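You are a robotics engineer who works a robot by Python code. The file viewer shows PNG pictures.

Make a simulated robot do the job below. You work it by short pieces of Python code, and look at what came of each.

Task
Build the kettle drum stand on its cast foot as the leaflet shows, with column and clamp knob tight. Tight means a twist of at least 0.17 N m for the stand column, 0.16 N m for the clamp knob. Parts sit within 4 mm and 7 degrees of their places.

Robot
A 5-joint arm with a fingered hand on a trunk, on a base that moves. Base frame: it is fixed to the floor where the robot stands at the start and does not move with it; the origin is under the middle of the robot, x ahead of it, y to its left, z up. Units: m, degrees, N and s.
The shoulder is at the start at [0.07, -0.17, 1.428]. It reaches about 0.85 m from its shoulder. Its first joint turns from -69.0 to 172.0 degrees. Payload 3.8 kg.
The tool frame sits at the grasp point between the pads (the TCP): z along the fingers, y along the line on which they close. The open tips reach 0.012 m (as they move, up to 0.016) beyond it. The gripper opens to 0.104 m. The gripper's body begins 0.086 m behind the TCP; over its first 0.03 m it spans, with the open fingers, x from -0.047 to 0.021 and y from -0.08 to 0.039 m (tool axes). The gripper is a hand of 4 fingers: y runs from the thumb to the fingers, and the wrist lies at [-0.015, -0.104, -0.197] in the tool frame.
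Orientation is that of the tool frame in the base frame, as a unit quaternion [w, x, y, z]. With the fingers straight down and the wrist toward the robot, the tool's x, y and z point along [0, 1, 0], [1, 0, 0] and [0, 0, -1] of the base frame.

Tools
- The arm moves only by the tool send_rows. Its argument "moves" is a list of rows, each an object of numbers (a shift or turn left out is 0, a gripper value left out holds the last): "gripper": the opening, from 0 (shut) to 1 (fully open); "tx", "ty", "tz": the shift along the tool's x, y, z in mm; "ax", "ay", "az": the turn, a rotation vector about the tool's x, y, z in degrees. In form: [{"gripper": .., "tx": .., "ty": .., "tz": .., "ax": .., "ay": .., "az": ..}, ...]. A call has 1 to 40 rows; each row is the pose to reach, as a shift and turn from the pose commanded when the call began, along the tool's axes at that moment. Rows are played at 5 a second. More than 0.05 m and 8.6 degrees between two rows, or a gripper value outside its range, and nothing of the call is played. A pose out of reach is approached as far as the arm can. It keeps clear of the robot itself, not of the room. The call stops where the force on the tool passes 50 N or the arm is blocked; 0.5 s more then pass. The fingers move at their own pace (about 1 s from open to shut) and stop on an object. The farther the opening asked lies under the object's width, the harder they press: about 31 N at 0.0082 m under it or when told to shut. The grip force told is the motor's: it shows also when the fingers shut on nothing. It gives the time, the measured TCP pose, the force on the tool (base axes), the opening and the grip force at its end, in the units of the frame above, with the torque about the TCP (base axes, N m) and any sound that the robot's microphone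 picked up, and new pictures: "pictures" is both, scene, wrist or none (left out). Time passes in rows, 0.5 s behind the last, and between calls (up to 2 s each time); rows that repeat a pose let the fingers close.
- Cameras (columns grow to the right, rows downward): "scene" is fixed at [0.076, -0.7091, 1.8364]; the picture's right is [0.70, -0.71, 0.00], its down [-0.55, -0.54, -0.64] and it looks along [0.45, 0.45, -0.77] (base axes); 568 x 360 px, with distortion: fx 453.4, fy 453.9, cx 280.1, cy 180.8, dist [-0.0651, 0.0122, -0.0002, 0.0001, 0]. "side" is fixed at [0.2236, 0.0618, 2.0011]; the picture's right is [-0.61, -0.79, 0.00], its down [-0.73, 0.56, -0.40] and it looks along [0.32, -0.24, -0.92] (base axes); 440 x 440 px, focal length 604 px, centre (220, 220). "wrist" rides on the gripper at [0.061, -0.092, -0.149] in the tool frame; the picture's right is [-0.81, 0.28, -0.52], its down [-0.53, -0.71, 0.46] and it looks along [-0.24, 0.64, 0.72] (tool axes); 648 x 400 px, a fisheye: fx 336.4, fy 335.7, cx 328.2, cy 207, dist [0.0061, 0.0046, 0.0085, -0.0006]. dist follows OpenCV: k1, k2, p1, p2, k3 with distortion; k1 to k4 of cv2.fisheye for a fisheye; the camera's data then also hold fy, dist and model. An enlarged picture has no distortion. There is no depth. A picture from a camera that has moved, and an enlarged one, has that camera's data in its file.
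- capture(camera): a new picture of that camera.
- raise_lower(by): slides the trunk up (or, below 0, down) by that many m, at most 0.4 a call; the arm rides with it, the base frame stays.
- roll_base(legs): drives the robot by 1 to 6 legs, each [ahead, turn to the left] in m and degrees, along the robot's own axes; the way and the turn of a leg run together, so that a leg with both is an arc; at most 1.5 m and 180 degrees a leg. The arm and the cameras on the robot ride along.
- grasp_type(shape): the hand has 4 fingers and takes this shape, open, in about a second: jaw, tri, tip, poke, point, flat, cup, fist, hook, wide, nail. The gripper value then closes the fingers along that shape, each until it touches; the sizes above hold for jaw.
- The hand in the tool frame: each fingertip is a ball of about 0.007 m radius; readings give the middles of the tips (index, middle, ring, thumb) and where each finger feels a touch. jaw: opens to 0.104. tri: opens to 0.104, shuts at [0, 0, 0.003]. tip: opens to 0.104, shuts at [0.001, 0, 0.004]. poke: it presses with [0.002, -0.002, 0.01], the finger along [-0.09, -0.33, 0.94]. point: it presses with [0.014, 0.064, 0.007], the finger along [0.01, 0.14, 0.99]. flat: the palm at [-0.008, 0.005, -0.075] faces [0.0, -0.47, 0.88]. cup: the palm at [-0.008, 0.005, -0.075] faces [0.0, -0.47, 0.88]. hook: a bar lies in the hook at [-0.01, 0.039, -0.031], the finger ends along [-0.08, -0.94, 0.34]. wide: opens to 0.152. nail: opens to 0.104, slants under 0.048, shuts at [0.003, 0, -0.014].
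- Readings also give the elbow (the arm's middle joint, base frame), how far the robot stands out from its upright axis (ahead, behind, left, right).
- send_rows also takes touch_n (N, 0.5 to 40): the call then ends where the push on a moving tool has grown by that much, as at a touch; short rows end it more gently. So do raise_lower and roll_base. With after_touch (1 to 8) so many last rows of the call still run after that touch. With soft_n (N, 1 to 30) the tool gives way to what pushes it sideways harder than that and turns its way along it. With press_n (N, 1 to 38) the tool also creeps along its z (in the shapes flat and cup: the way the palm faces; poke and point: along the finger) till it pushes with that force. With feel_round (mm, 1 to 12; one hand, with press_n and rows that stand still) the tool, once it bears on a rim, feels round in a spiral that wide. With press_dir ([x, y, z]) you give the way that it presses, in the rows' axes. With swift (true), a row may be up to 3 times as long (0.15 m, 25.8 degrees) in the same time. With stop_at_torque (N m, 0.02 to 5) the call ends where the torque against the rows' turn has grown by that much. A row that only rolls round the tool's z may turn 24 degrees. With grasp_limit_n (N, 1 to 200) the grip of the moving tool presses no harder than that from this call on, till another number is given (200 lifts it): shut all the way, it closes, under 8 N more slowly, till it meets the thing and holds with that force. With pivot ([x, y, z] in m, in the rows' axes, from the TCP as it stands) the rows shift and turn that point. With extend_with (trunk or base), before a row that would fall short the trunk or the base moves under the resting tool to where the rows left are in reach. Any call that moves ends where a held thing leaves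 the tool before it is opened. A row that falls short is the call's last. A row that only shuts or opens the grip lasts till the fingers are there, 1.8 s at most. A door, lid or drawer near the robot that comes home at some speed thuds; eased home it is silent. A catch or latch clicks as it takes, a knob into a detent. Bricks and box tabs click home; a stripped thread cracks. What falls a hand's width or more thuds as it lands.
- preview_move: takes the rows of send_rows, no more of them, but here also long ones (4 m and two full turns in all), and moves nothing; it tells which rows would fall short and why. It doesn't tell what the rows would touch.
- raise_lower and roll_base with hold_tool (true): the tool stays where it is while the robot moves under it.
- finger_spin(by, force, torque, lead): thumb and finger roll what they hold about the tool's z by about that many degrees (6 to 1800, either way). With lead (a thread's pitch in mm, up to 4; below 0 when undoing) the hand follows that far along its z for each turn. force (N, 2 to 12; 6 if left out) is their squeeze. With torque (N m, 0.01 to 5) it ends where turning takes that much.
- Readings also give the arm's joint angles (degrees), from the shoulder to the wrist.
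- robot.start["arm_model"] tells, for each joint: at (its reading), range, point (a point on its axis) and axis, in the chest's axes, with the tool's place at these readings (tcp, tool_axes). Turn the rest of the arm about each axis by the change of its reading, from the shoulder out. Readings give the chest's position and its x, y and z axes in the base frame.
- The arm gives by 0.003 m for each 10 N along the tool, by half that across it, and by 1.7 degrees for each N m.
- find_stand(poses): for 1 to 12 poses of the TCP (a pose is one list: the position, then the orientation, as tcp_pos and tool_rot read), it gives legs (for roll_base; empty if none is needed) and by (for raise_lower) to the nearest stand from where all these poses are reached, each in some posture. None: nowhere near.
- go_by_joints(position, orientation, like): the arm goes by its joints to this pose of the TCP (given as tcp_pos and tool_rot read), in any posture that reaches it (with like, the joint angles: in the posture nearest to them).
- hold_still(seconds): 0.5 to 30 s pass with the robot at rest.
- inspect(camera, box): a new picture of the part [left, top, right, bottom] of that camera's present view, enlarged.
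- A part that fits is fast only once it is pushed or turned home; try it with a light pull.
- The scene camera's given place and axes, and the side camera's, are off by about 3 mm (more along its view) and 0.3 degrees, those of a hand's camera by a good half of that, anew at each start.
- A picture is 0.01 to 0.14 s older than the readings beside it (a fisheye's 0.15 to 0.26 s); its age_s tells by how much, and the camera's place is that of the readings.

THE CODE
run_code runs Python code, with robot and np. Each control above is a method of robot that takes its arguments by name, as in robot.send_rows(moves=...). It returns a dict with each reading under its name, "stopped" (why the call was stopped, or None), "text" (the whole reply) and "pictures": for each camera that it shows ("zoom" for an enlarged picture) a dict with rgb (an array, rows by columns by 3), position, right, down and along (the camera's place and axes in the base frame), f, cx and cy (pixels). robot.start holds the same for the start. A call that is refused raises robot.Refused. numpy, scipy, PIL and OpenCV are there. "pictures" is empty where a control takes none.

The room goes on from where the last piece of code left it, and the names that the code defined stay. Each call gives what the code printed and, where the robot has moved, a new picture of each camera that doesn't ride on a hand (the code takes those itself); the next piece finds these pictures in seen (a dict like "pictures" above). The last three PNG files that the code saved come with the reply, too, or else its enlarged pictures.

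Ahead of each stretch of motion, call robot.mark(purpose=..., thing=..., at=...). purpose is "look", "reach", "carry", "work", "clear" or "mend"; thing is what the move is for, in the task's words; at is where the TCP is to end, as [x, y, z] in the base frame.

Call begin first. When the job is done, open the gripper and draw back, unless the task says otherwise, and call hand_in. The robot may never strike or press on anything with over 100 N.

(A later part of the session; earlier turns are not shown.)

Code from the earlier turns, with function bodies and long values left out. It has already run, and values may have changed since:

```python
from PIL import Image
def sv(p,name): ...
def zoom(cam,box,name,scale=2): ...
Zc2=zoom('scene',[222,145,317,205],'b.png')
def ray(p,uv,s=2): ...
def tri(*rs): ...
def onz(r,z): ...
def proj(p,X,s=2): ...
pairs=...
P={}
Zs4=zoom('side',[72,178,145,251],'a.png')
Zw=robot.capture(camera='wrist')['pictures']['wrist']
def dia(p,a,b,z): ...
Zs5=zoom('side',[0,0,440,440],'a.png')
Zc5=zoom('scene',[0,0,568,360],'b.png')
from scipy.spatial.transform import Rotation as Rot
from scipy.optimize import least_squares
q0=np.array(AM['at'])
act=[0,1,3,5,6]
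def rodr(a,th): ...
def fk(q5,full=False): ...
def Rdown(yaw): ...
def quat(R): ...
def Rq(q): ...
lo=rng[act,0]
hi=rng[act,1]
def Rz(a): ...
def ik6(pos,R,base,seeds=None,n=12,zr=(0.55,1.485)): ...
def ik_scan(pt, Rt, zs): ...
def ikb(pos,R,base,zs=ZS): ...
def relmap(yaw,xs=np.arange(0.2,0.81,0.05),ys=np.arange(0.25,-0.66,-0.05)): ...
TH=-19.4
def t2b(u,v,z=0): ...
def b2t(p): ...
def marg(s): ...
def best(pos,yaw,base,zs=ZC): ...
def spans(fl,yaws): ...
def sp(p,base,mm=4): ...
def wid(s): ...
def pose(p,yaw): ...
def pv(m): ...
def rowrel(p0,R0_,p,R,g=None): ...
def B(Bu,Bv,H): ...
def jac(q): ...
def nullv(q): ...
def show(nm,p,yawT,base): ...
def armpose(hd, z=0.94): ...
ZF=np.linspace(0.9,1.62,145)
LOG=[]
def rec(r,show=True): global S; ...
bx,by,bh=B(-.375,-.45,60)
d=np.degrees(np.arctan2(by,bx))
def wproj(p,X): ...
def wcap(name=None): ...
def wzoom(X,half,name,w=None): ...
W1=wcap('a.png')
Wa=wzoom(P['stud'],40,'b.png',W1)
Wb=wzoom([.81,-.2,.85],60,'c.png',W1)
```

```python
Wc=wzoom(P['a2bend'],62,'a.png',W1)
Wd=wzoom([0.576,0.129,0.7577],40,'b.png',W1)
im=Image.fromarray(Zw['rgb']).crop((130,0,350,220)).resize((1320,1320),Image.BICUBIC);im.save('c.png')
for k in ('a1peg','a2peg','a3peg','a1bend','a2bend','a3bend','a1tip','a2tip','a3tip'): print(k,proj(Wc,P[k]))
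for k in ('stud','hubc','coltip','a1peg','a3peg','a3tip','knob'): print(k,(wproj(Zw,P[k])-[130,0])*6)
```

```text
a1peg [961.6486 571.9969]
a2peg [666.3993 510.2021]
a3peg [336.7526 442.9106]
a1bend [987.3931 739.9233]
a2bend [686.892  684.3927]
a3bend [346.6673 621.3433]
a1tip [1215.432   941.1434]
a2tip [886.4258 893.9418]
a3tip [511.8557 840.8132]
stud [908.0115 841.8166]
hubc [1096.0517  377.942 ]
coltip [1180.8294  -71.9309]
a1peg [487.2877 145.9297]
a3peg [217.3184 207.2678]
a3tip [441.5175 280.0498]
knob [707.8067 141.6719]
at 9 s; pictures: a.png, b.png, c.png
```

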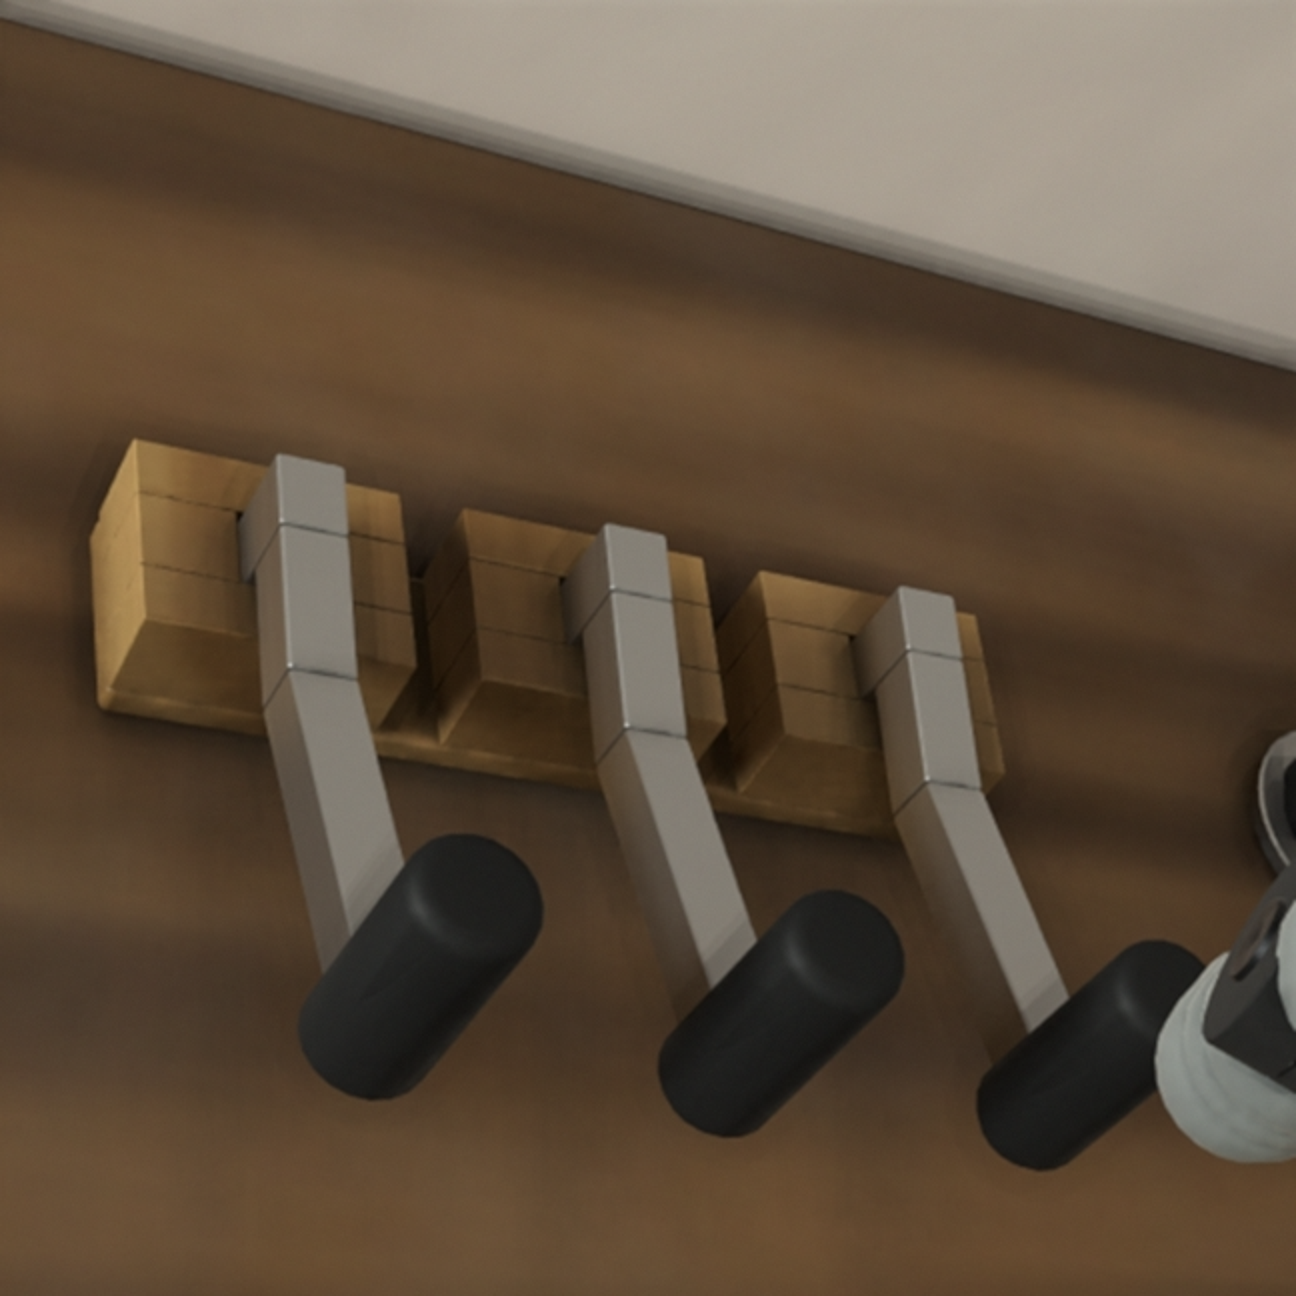

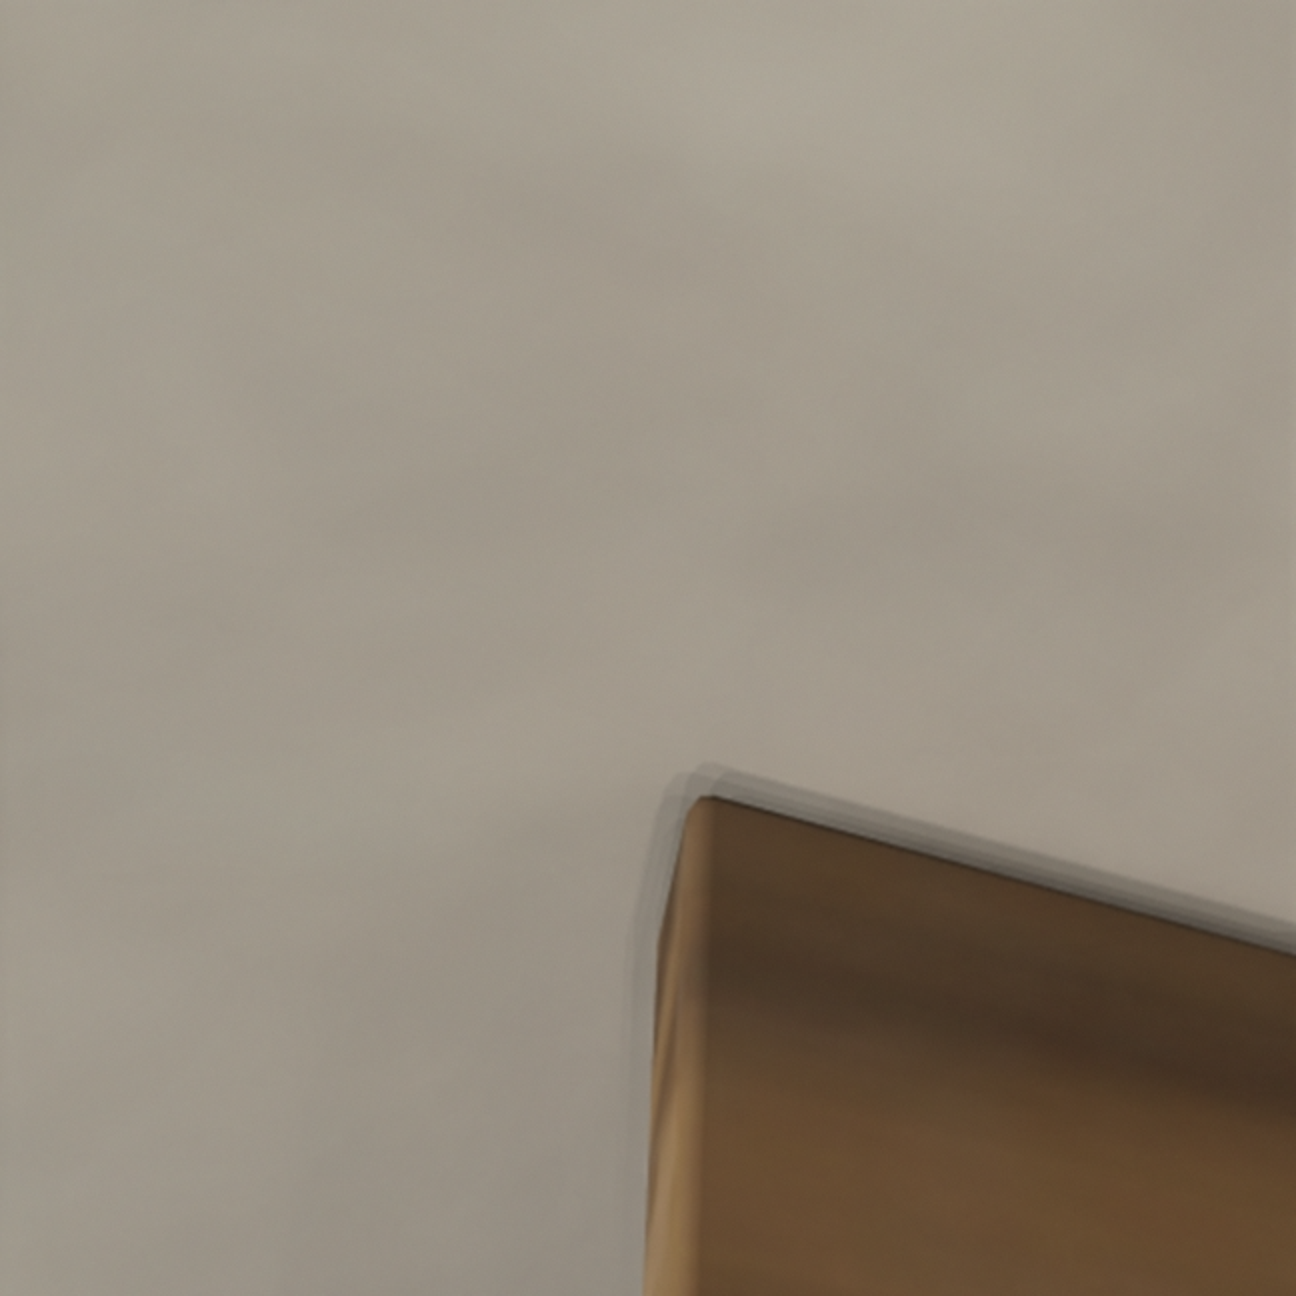

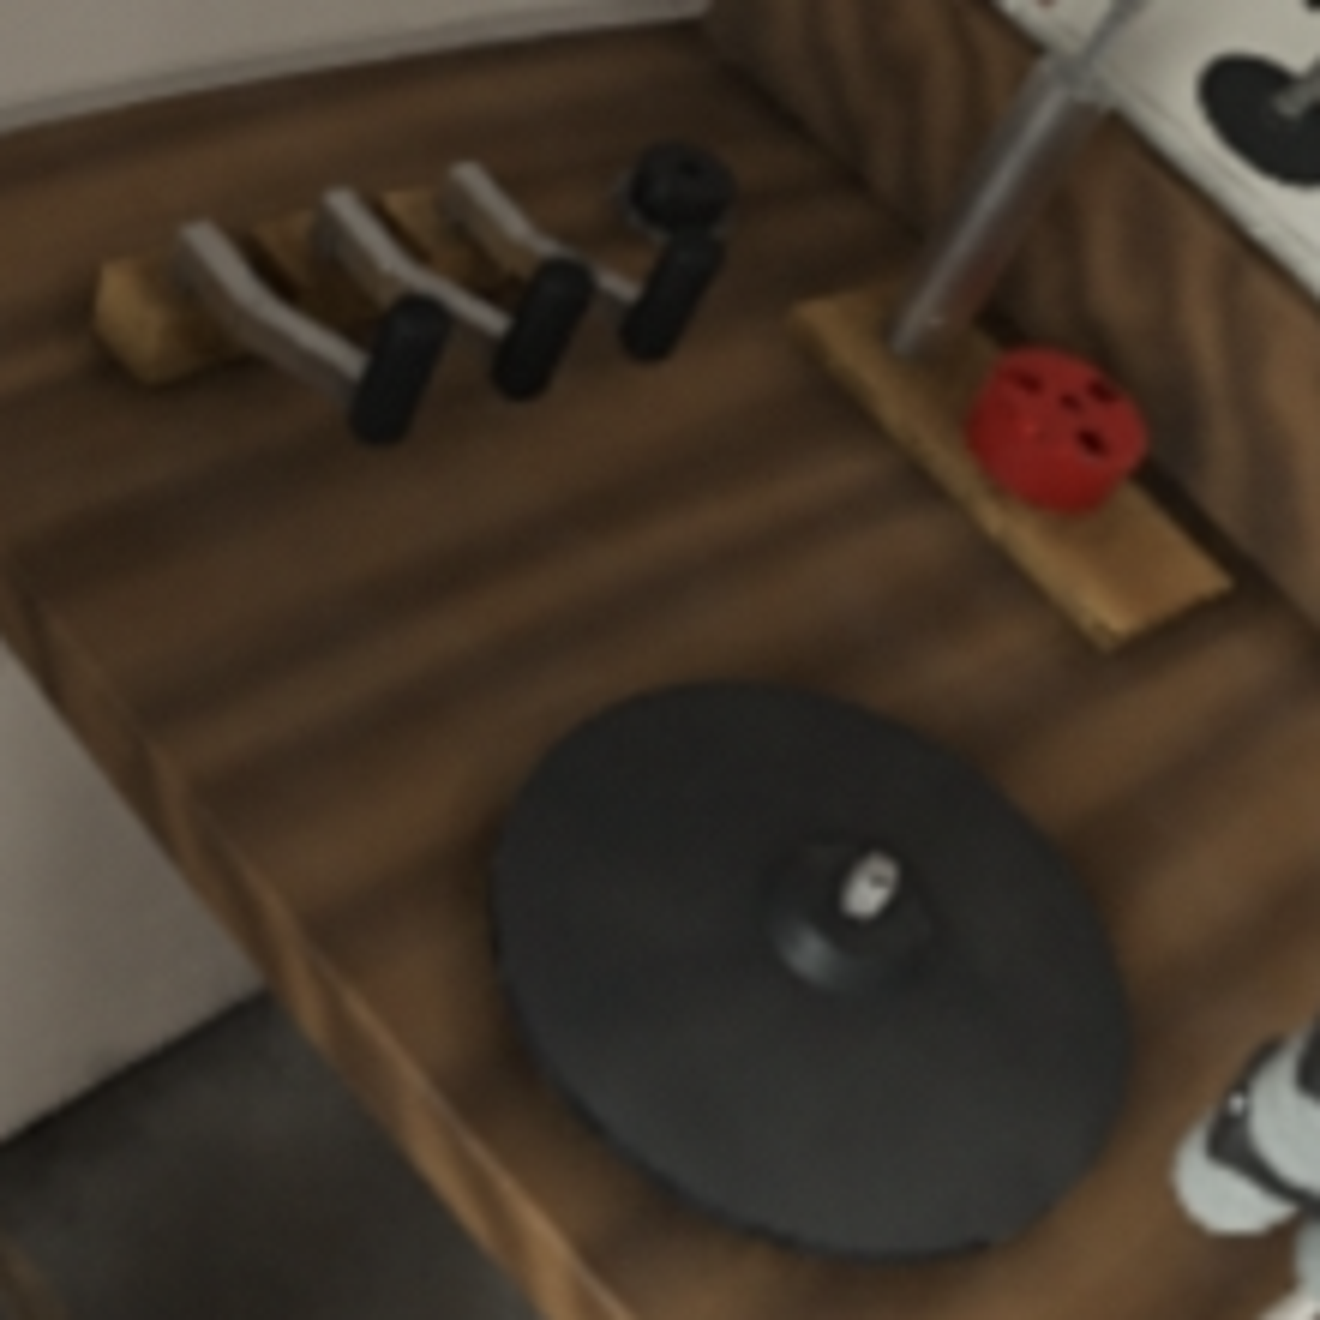

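```python
OBS=[]  # (point, cam, picture, uv in continuous px of that picture, sigma px, pose id)
def meta(p): return {k:v for k,v in p.items() if k!='rgb'}
def add(pt,cam,p,uv,sig=1.5,pid=None,s=2): OBS.append((pt,cam,meta(p),np.array(uv,float)/s,sig/s,pid))
for k,(a,b) in pairs.items():
    if k.startswith('board'): continue
    sg=3 if ('tip' in k and k!='coltip') or k.startswith('rack') or k=='boss' else 1.5
    add(k,'side',a[0],a[1],sg);add(k,'scene',b[0],b[1],sg)
add('knob','side',Zs4,(404.5,399.5));add('knob','scene',Zc2,(969.5,153.5))
for k,a,b in (('leafBL',(121,315),(655,238)),('leafBR',(481,214),(806,421)),('leafTL',(23,49),(757,80))):
    add(k,'side',Zs5,a,1.5);add(k,'scene',Zc5,b,1.5)
for k,uv,sg in (('a3peg',(312.5,495),2),('a2peg',(639,562.5),2),('a1peg',(930,623),2),('a3bend',(323.5,674.5),2),('a2bend',(656,733),2),('a1bend',(952.5,786),2),('a3tip',(478,893),5),('a2tip',(847,946),5),('rack3',(136,440),3)): add(k,'wrist',Wc,uv,sg,1)
add('stud','wrist',Wa,(619,648),2,1);add('boss','wrist',Wa,(548,681),4,1)
for k,uv in (('stud',(878,870)),('hubc',(1072,402)),('a1peg',(466,172)),('a2peg',(342,198)),('a3peg',(197,232)),('knob',(688,166))): add(k,'wrist',Zw,np.array(uv)/6+[130,0],0.6,0,s=1)
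add('leafTL','wrist',W1,(1101,159),2,1)
def corr(p,c,n=None):
    Rc=np.array([p['right'],p['down'],p['along']]).T
    U,_,V=np.linalg.svd(Rc);Rc=U@V
    c=c if n is None else c+n
    o=np.array(p['position'])+Rc@c[:3]*1e-3;R2=Rc@Rot.from_rotvec(np.radians(c[3:])).as_matrix()
    d=dict(p);d.update(position=o,right=R2[:,0],down=R2[:,1],along=R2[:,2]);return d
def anyproj(p,X): return wproj(p,X) if p.get('model')=='fisheye' else proj(p,X,1)
CAM={'scene':np.zeros(6),'side':np.zeros(6),'wrist':np.zeros(6)};PN={};Q={}
SIG={'scene':np.array([3,3,6,.3,.3,.3]),'side':np.array([3,3,6,.3,.3,.3]),'wrist':np.array([1.7,1.7,3,.17,.17,.17])}
SN=np.array([.3,.3,.3,.05,.05,.05])
EXTRA=[]
def BA(verbose=True):
    names=sorted({o[0] for o in OBS});pids=sorted({o[5] for o in OBS if o[5] is not None});cams=list(CAM)
    for n in names:
        if n not in Q:
            Q[n]=P[n].copy() if n in P else tri(*[ray(o[2],o[3],1) for o in OBS if o[0]==n and o[2].get('model')!='fisheye'])[0]
    x0=np.r_[np.concatenate([CAM[c] for c in cams]),np.concatenate([PN.get(i,np.zeros(6)) for i in pids]),np.concatenate([Q[n]*1000 for n in names])]
    def un(x):
        C={c:x[6*i:6*i+6] for i,c in enumerate(cams)};k=18
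        N={p:x[k+6*i:k+6*i+6] for i,p in enumerate(pids)};k+=6*len(pids)
        return C,N,{n:x[k+3*i:k+3*i+3]/1000 for i,n in enumerate(names)}
    def f(x):
        C,N,X=un(x);r=[];cache={}
        for pt,cam,p,uv,sg,pid in OBS:
            key=(cam,pid)
            if key not in cache: cache[key]=corr(p,C[cam],N.get(pid))
            c=cache[key];d=dict(p);d.update({k:c[k] for k in('position','right','down','along')})
            r.append((anyproj(d,X[pt])-uv)/sg)
        r+= [C[c]/SIG[c] for c in cams]+[N[p]/SN for p in pids]+[np.atleast_1d(e(C,N,X)) for e in EXTRA]
        return np.concatenate(r)
    s=least_squares(f,x0,method='lm');C,N,X=un(s.x);CAM.update(C);PN.update(N);Q.update(X)
    sd=np.sqrt(np.diag(np.linalg.inv(s.jac.T@s.jac)));Cs,_,Xs=un(sd)
    if verbose:
        print('cost',2*s.cost,'n',len(s.fun)-len(s.x))
        for c in cams: print(c,np.round(C[c],2),np.round(Cs[c],2))
        for n in names: print(n,X[n],np.round(Xs[n]*1000,1))
        print('bad',[(o[0],o[1],o[5],np.round(s.fun[2*i:2*i+2],1).tolist()) for i,o in enumerate(OBS) if np.abs(s.fun[2*i:2*i+2]).max()>2.2])
# things that stand upright / level
EXTRA.append(lambda C,N,X:(X['coltip']-X['colsh'])[:2]/0.0002)
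EXTRA.append(lambda C,N,X:(X['stud']-X['boss'])[:2]/0.0001)
EXTRA.append(lambda C,N,X:np.array([X['a1peg'][2]-X['a3peg'][2],X['a2peg'][2]-X['a3peg'][2]])/0.0003)
BA()
```

```text
cost 21.793242405749204 n 65
scene [-0.15  2.19  0.53 -0.16  0.13  0.29] [2.48 2.51 4.05 0.12 0.12 0.14]
side [-0.8   0.07 -0.54 -0.06 -0.16  0.08] [2.62 2.45 3.93 0.12 0.13 0.13]
wrist [ 1.14 -1.28  3.09 -0.01  0.09 -0.13] [1.4  1.44 2.07 0.14 0.12 0.12]
a1bend [ 0.7118 -0.0664  0.776 ] [2.4 1.6 3.6]
a1peg [ 0.7216 -0.0381  0.7778] [2.4 1.6 3.6]
a1tip [ 0.6906 -0.1254  0.8208] [2.3 1.6 3.6]
a2bend [ 0.6647 -0.0499  0.776 ] [2.2 1.6 3.6]
a2peg [ 0.6745 -0.0216  0.7777] [2.2 1.6 3.5]
a2tip [ 0.6435 -0.109   0.8204] [2.1 1.5 3.4]
a3bend [ 0.6173 -0.0333  0.7759] [2.  1.5 3.5]
a3peg [ 0.6272 -0.0051  0.7777] [2.  1.6 3.5]
a3tip [ 0.5966 -0.0925  0.82  ] [1.9 1.5 3.4]
boss [ 0.5585 -0.2713  0.7684] [1.8 1.5 3.5]
colsh [ 0.8278 -0.1747  0.8678] [2.7 1.7 3.2]
coltip [ 0.8278 -0.1747  0.919 ] [2.7 1.7 3. ]
hubA [ 0.8277 -0.2419  0.774 ] [2.9 1.8 3.7]
hubB [ 0.7955 -0.25    0.7748] [2.8 1.7 3.7]
hubC [ 0.8043 -0.2183  0.7742] [2.8 1.7 3.7]
hubc [ 0.8092 -0.2366  0.7744] [2.8 1.8 3.7]
knob [ 0.8281 -0.0717  0.758 ] [2.9 1.8 3.9]
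leafBL [ 0.9611 -0.0563  0.8335] [4.7 2.4 5.8]
leafBR [ 0.8234 -0.4539  0.8311] [3.9 2.7 5.2]
leafTL [ 1.1046 -0.108   1.0906] [4.6 2.4 3.4]
rack1 [ 0.7459 -0.0289  0.7618] [2.7 1.8 4. ]
rack3 [0.6141 0.0173 0.7619] [2.  1.7 3.7]
stud [ 0.5585 -0.2713  0.7822] [1.8 1.5 3.3]
bad []
at 9 s; pictures: none, as the robot has not moved
```

```python
QC=q0[act].copy()
def qread(r=None): return np.array((r or S)['joint angles'])[act]
def frame():
    # chest frame such that the model at the commanded joints gives the measured TCP
    ax=np.array(S['chest axes']);h=np.degrees(np.arctan2(ax[0][1]-ax[1][0],ax[0][0]+ax[1][1]))
    return np.array(S['tcp_pos'])-Rz(h)@fk(QC)[0],h
def solve(p,R,seed=None,fr=None):
    o,h=fr or frame();seed=QC if seed is None else np.array(seed,float)
    pt=Rz(h).T@(np.array(p)-o);Rt=Rz(h).T@R
    def res(x):
        a,b=fk(x[:5]);return np.r_[(a+[0,0,x[5]]-pt)*100,Rot.from_matrix(b.T@Rt).as_rotvec()*30]
    s=least_squares(res,np.r_[seed,pt[2]-fk(seed)[0][2]],x_scale=[30]*5+[.2],method='lm')
    assert s.cost<1e-6,('no solution',s.cost)
    assert np.all(s.x[:5]>lo) and np.all(s.x[:5]<hi),('limits',s.x)
    return s.x[:5],s.x[5]
def qpath(ways,step=.03,rot=5.5,nmin=2):
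    from scipy.interpolate import CubicSpline
    W=np.array([QC]+[np.array(w,float) for w in ways])
    tt=np.r_[0,np.cumsum(np.linalg.norm(np.diff(W,axis=0),axis=1)+1e-6)];cs=CubicSpline(tt/tt[-1],W,bc_type='natural')
    u=np.linspace(0,1,201);F=[fk(cs(x)) for x in u]
    d=[max(np.linalg.norm(F[i+1][0]-F[i][0])/step,np.degrees(Rot.from_matrix(F[i][1].T@F[i+1][1]).magnitude())/rot,np.abs(cs(u[i+1])-cs(u[i])).max()/7,1e-9) for i in range(200)]
    c=np.r_[0,np.cumsum(d)];n=max(nmin,int(np.ceil(c[-1]*1.25)))
    t=np.arange(1,n+1)/n;e=0.45*t+0.55*(3*t**2-2*t**3)
    return [cs(x) for x in np.interp(e*c[-1],c,u)]
def mkrows(qs_,g=None):
    p,R=fk(QC);n=len(qs_);g0=min(1,S['grip_width']/.104)
    return [rowrel(p,R,*fk(q),g=None if g is None else g0+(g-g0)*min(1,(i+1)/max(1,n*.8))) for i,q in enumerate(qs_)]
def world(q,fr=None):
    o,h=fr or frame();p,R=fk(q);return o+Rz(h)@p,Rz(h)@R
def desc(qs_,fr=None,k=1):
    for q in qs_[::-1][::k][::-1]:
        p,R=world(q,fr);print(np.round(q).astype(int),'tbl',b2t(p),'tilt %.1f hd %.0f'%(np.degrees(np.arccos(min(1,-R[2,2]))),np.degrees(np.arctan2(R[1,1],R[0,1]))-TH))
def go(qs_,g=None,show=True,**kw):
    global QC
    rows=mkrows(qs_,g);t=pv(rows)
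    assert t.startswith('every row'),t
    r=rec(robot.send_rows(moves=rows,**kw),show);QC=np.array(qs_[-1])
    if r['stopped'] or np.abs(qread()-QC).max()>.6: print('!! joints differ',qread()-QC,r['stopped'])
    return r
qt,dz=solve([.8278,-.1747,.856],Rdown(TH+65),[-50,130,76,20,124]);print(qt,dz)
path=qpath([qt]);print(len(path));desc(path,k=2);print(pv(mkrows(path,.55)))
```

```text
[-50.2768 129.5831  74.5879  19.887  125.1128] -0.32789974486657425
18
[-53  76 126 -35  76] tbl [ 0.0778 -0.366   0.9814] tilt 0.3 hd 60
[-52  83 119 -28  82] tbl [ 0.1201 -0.3589  0.9834] tilt 0.7 hd 61
[-52  91 111 -20  90] tbl [ 0.1697 -0.3462  0.9953] tilt 1.0 hd 61
[-52 100 103 -11  97] tbl [ 0.2195 -0.3271  1.0189] tilt 1.1 hd 62
[-51 108  95  -3 105] tbl [ 0.2633 -0.302   1.052 ] tilt 1.0 hd 63
[-51 115  88   5 112] tbl [ 0.297  -0.2735  1.0902] tilt 0.8 hd 64
[-51 121  82  11 118] tbl [ 0.3195 -0.245   1.1283] tilt 0.5 hd 64
[-50 126  78  17 122] tbl [ 0.3324 -0.2203  1.161 ] tilt 0.2 hd 65
[-50 130  75  20 125] tbl [ 0.3384 -0.2028  1.1839] tilt 0.0 hd 65
every row is in reach
at 9 s; pictures: scene, side
```

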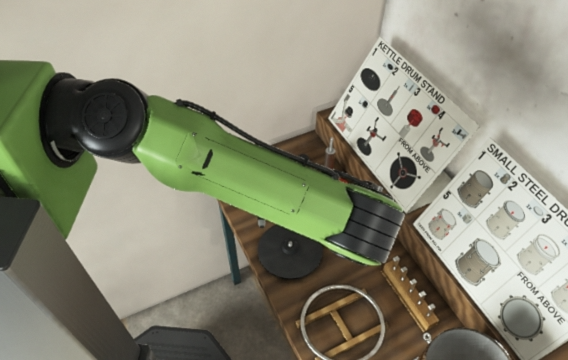

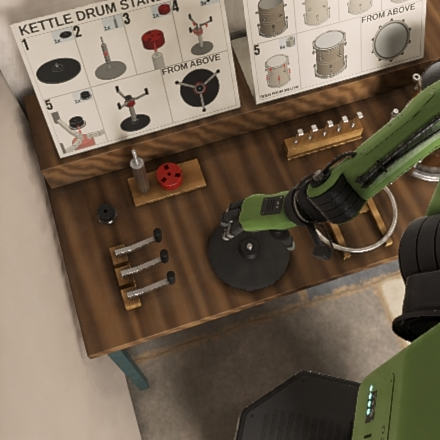

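```python
robot.mark(purpose='reach',thing='stand column',at=[0.828,-0.175,0.856])
r=rec(robot.grasp_type(shape='tip'))
r=go(path,.55)
W2=wcap('a.png')
```

```text
time: 9.9
tcp_pos: [0.4994, -0.2359, 0.9845]
tool_rot: [0.001, 0.424, 0.906, 0.001]
contact_force: [-0.8, 0.1, 0.1]
wrist_torque: [-0.02, 0.0, 0.01]
grip_width: 0.098
gripper_force: 0.0
shape: tip
fingertips: [[0.0011, 0.0576, 0.002], [-0.0097, -0.0031, -0.0426], [-0.0253, -0.007, -0.0499], [-0.0007, -0.0595, 0.0022]]
joint angles: [-53.0, 70.8, 0.0, 130.7, 0.0, -40.6, 70.8]
elbow: [0.3872, -0.5492, 1.338]
trunk travel left (down, up): [-0.881, 0.059]
robot x, y, heading: [0.0719, -0.1751, 39.9]
stands out: [0.354, 0.272, 0.309, 0.568]
chest position: [0.0745, -0.1725, 1.4287]
chest axes: [[0.7681, 0.6403, 0.0], [-0.6403, 0.7681, 0.0002], [0.0001, -0.0002, 1.0]]
time: 14.0
tcp_pos: [0.83, -0.1769, 1.1841]
tool_rot: [0.001, 0.38, 0.925, 0.0]
contact_force: [-0.3, 0.0, 0.7]
wrist_torque: [0.03, -0.01, -0.04]
grip_width: 0.0566
gripper_force: 0.1
shape: tip
fingertips: [[0.0001, 0.0353, 0.0039], [-0.0093, -0.0036, -0.0468], [-0.025, -0.0076, -0.0551], [0.0002, -0.0369, 0.0023]]
joint angles: [-50.3, 129.5, 0.0, 74.8, 0.0, 19.6, 125.1]
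elbow: [0.5486, -0.3408, 1.5443]
joints allow a turn about the tool's z of: [0.0, 0.0]
trunk travel left (down, up): [-0.881, 0.059]
robot x, y, heading: [0.0719, -0.1751, 39.9]
stands out: [0.632, 0.272, 0.309, 0.565]
chest position: [0.0752, -0.1731, 1.4294]
chest axes: [[0.768, 0.6404, -0.0002], [-0.6404, 0.768, 0.0], [0.0002, 0.0001, 1.0]]
at 14 s; pictures: scene, side, a.png
```

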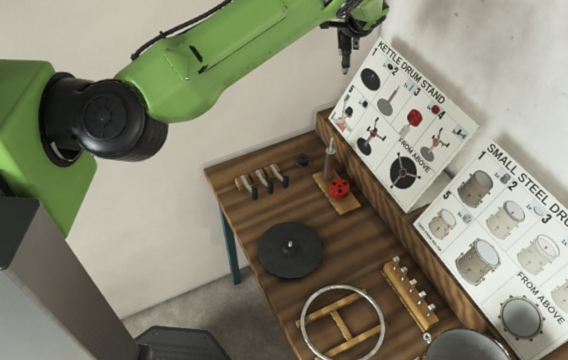

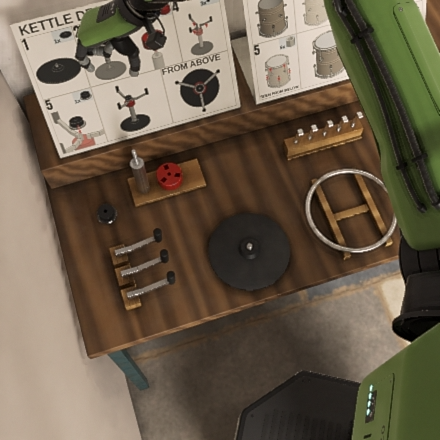

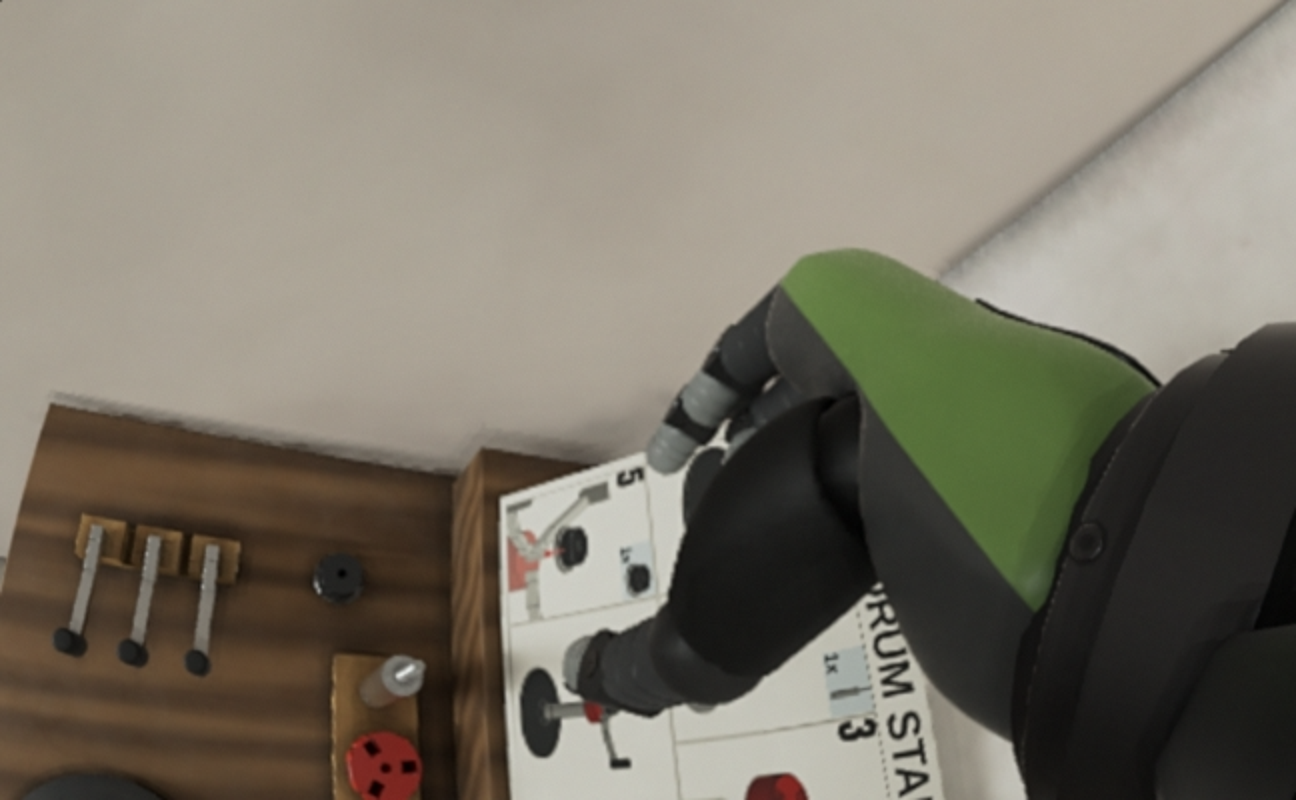

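```python
We=wzoom([.82,-.2,.80],45,'a.png',W2)
Wf=wzoom(Q['a2bend'],55,'b.png',W2)
Wg=wzoom(Q['knob'],28,'c.png',W2)
def cp(p,cam='wrist',pid=None): return corr(p,CAM[cam],PN.get(pid))
for k in ('coltip','colsh','hubc','hubA','hubB','hubC'): print(k,proj(cp(We),Q[k]))
for k in ('a1peg','a2peg','a3peg','a1bend','a2bend','a3bend','rack1','rack3'): print(k,proj(cp(Wf),Q[k]))
print(proj(cp(Wg),Q['knob']))
```

```text
coltip [914.927  313.2378]
colsh [816.4514 375.5749]
hubc [641.7718 980.7418]
hubA [790.6948 953.243 ]
hubB [ 556.0307 1141.2406]
hubC [571.9679 857.1269]
a1peg [1069.4395  450.3046]
a2peg [800.2761 438.8326]
a3peg [496.209  426.2031]
a1bend [1035.0528  578.7555]
a2bend [755.0198 574.2312]
a3bend [436.7504 569.6165]
rack1 [1185.1728  407.3837]
rack3 [423.779  365.8153]
[660.5808 647.2804]
at 14 s; pictures: a.png, b.png, c.png
```

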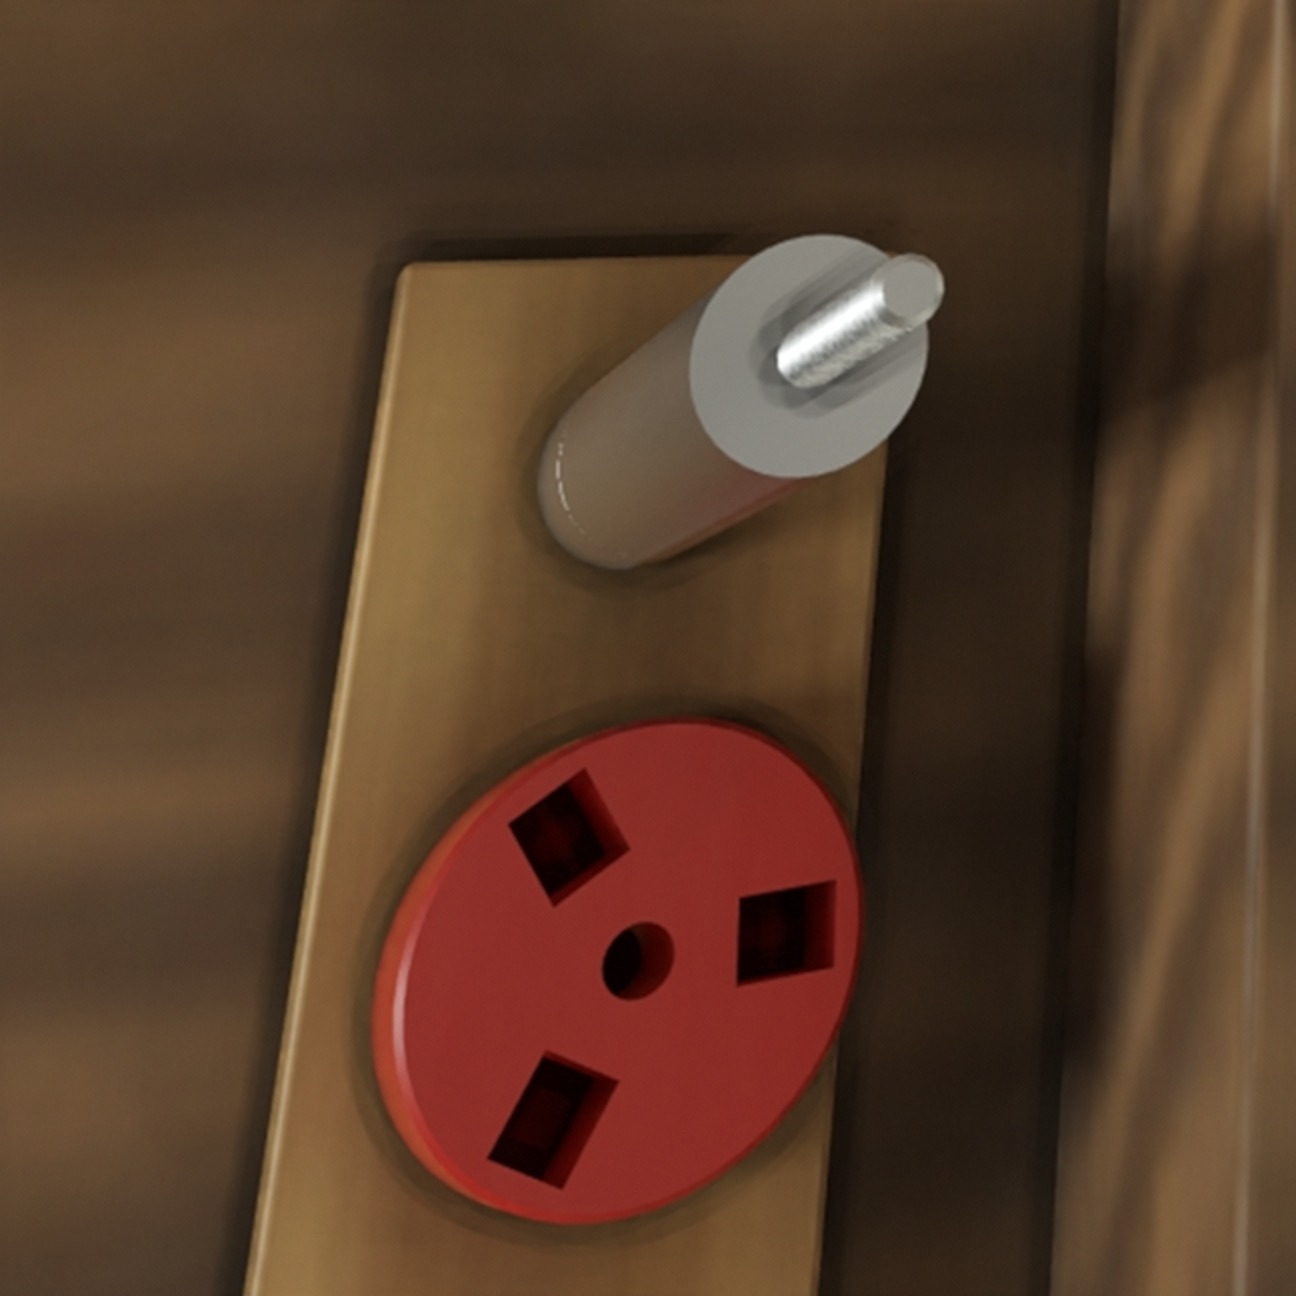

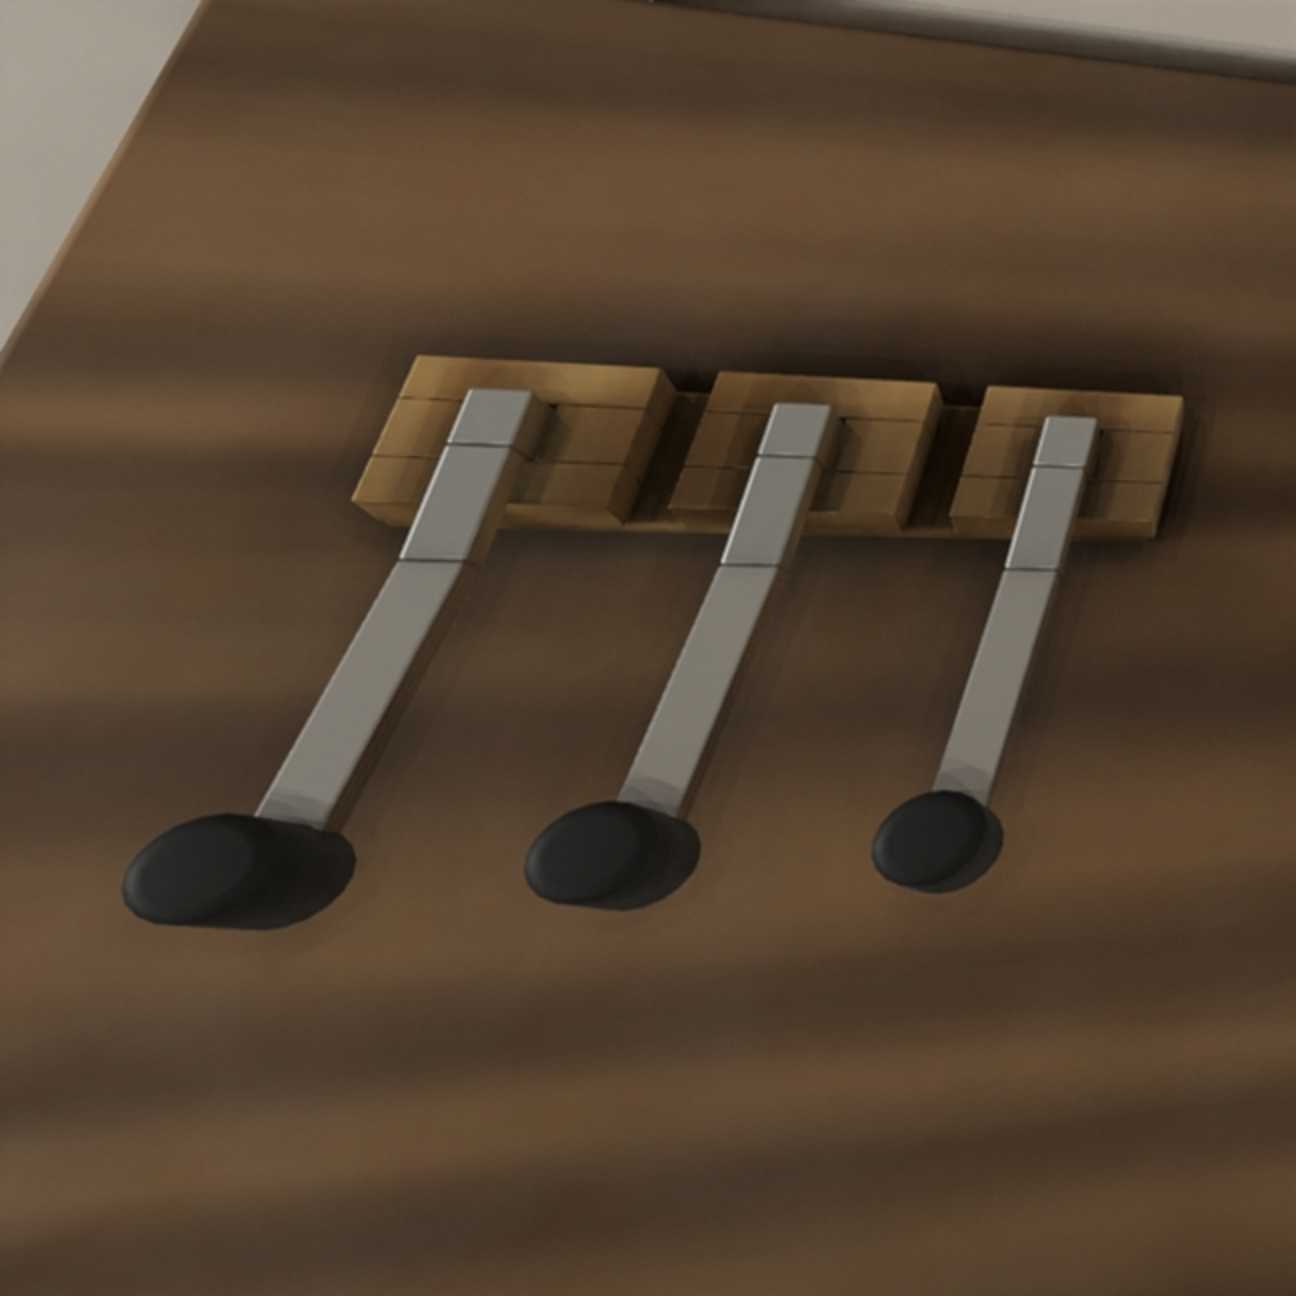

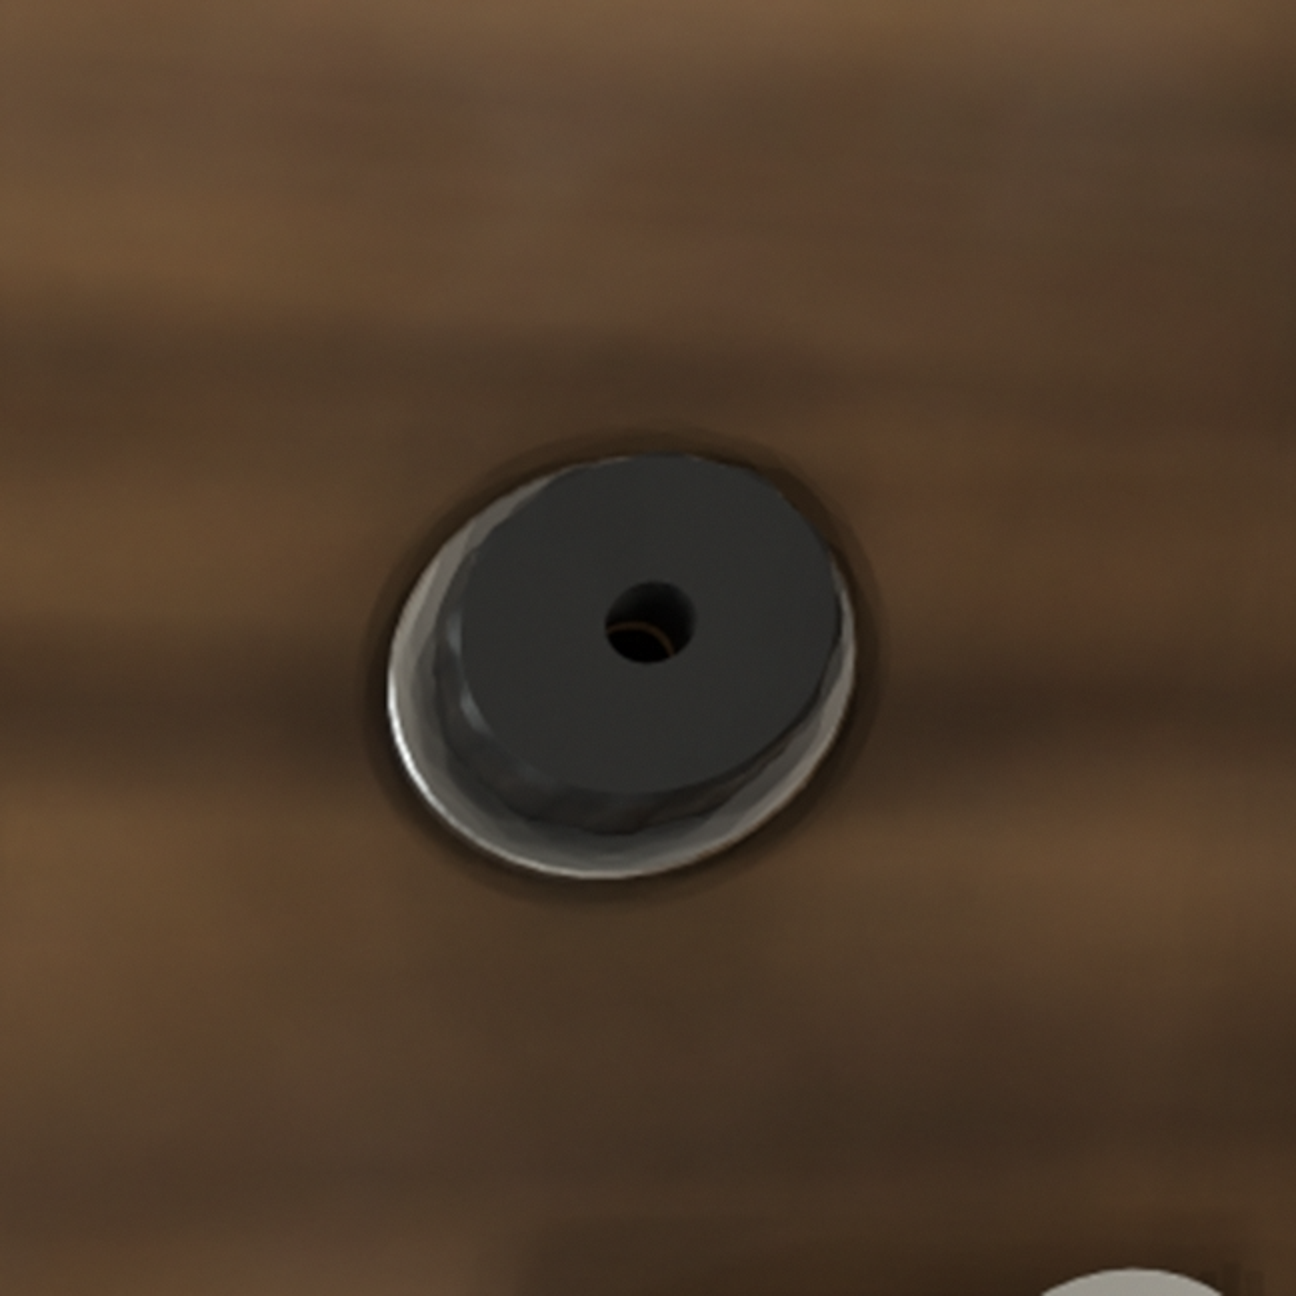

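```python
def qc(*c): return np.mean(np.array(c,float),axis=0)
for k,uv in (('coltip',(911,289)),('colsh',(809,355.5)),('hubc',(638.5,961)),('hubA',qc((739,897),(836,880),(833,967),(736,986))),('hubB',qc((545,1053),(620,1081),(563,1190),(487,1159))),('hubC',qc((585,768),(630,849),(554,906),(508,824)))): add(k,'wrist',We,uv,2,2)
for k,uv in (('a3peg',qc((469,390),(531,391),(512,445),(448,443))),('a2peg',qc((774,404),(831,405),(815,457),(757,455))),('a1peg',qc((1045,417),(1095,418),(1085,467),(1034,465))),('a3bend',(433,560)),('a2bend',(750,565)),('a1bend',(1031,569.5)),('rack1',(1184,396)),('rack3',(418,355))): add(k,'wrist',Wf,uv,2.5,2)
add('knob','wrist',Wg,(651,622),3,2)
BA()
Zs8=zoom('side',[68,0,168,100],'a.png');Zc8=zoom('scene',[300,0,430,82],'b.png')
Rt=Rq(S['tool_rot']);tp=np.array(S['tcp_pos'])
Wh=wzoom(tp,95,'c.png',W2)
from PIL import ImageDraw
def overlay(name,p,cam,items,pid=None):
    im=Image.open(name);d=ImageDraw.Draw(im);c=cp(p,cam,pid)
    for X,r in items:
        u=proj(c,X);rp=r/((X-c['position'])@c['along'])*c['f']*2
        d.ellipse([u[0]-rp,u[1]-rp,u[0]+rp,u[1]+rp],outline=(255,255,0))
    im.save(name)
def tips(): return [(np.array(S['tcp_pos'])+Rq(S['tool_rot'])@np.array(t),.007) for t in S['fingertips']]
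overlay('a.png',Zs8,'side',tips());overlay('b.png',Zc8,'scene',tips());overlay('c.png',Wh,'wrist',tips())
```

```text
cost 32.732483450278224 n 95
scene [ 0.3   1.92 -0.77 -0.16  0.07  0.08] [2.37 2.46 2.51 0.12 0.11 0.11]
side [-0.01  0.92 -2.13 -0.03 -0.23 -0.16] [2.22 2.31 2.4  0.11 0.11 0.09]
wrist [ 0.76 -1.27  2.82  0.04  0.09 -0.3 ] [1.34 1.33 1.9  0.1  0.1  0.09]
a1bend [ 0.7115 -0.0651  0.7756] [1.5 1.4 2.4]
a1peg [ 0.7211 -0.0367  0.7774] [1.5 1.3 2.4]
a1tip [ 0.6905 -0.1242  0.8205] [1.6 1.4 2.7]
a2bend [ 0.6642 -0.0487  0.7756] [1.4 1.3 2.4]
a2peg [ 0.6739 -0.0204  0.7774] [1.4 1.3 2.4]
a2tip [ 0.6433 -0.108   0.8201] [1.5 1.4 2.5]
a3bend [ 0.6167 -0.0322  0.7753] [1.4 1.3 2.4]
a3peg [ 0.6264 -0.0041  0.7773] [1.4 1.3 2.4]
a3tip [ 0.5961 -0.0916  0.8196] [1.5 1.3 2.5]
boss [ 0.5587 -0.2708  0.768 ] [1.4 1.4 2.4]
colsh [ 0.8279 -0.1729  0.8676] [1.5 1.4 2.4]
coltip [ 0.828  -0.1728  0.9191] [1.5 1.4 2.3]
hubA [ 0.8283 -0.2402  0.7737] [1.6 1.6 2.5]
hubB [ 0.7962 -0.2486  0.7743] [1.6 1.5 2.5]
hubC [ 0.805  -0.2167  0.7736] [1.6 1.5 2.5]
hubc [ 0.8099 -0.2351  0.7739] [1.6 1.5 2.5]
knob [ 0.8279 -0.0699  0.7576] [1.6 1.5 2.6]
leafBL [ 0.9611 -0.0539  0.8332] [3.7 2.1 5.2]
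leafBR [ 0.825  -0.4525  0.8309] [3.1 2.3 4.6]
leafTL [ 1.1047 -0.1049  1.091 ] [3. 2. 3.]
rack1 [ 0.7459 -0.0271  0.7608] [1.5 1.4 2.8]
rack3 [0.6133 0.0184 0.7614] [1.4 1.3 2.5]
stud [ 0.5587 -0.2708  0.7817] [1.4 1.4 2.3]
bad []
at 14 s; pictures: a.png, b.png, c.png
```

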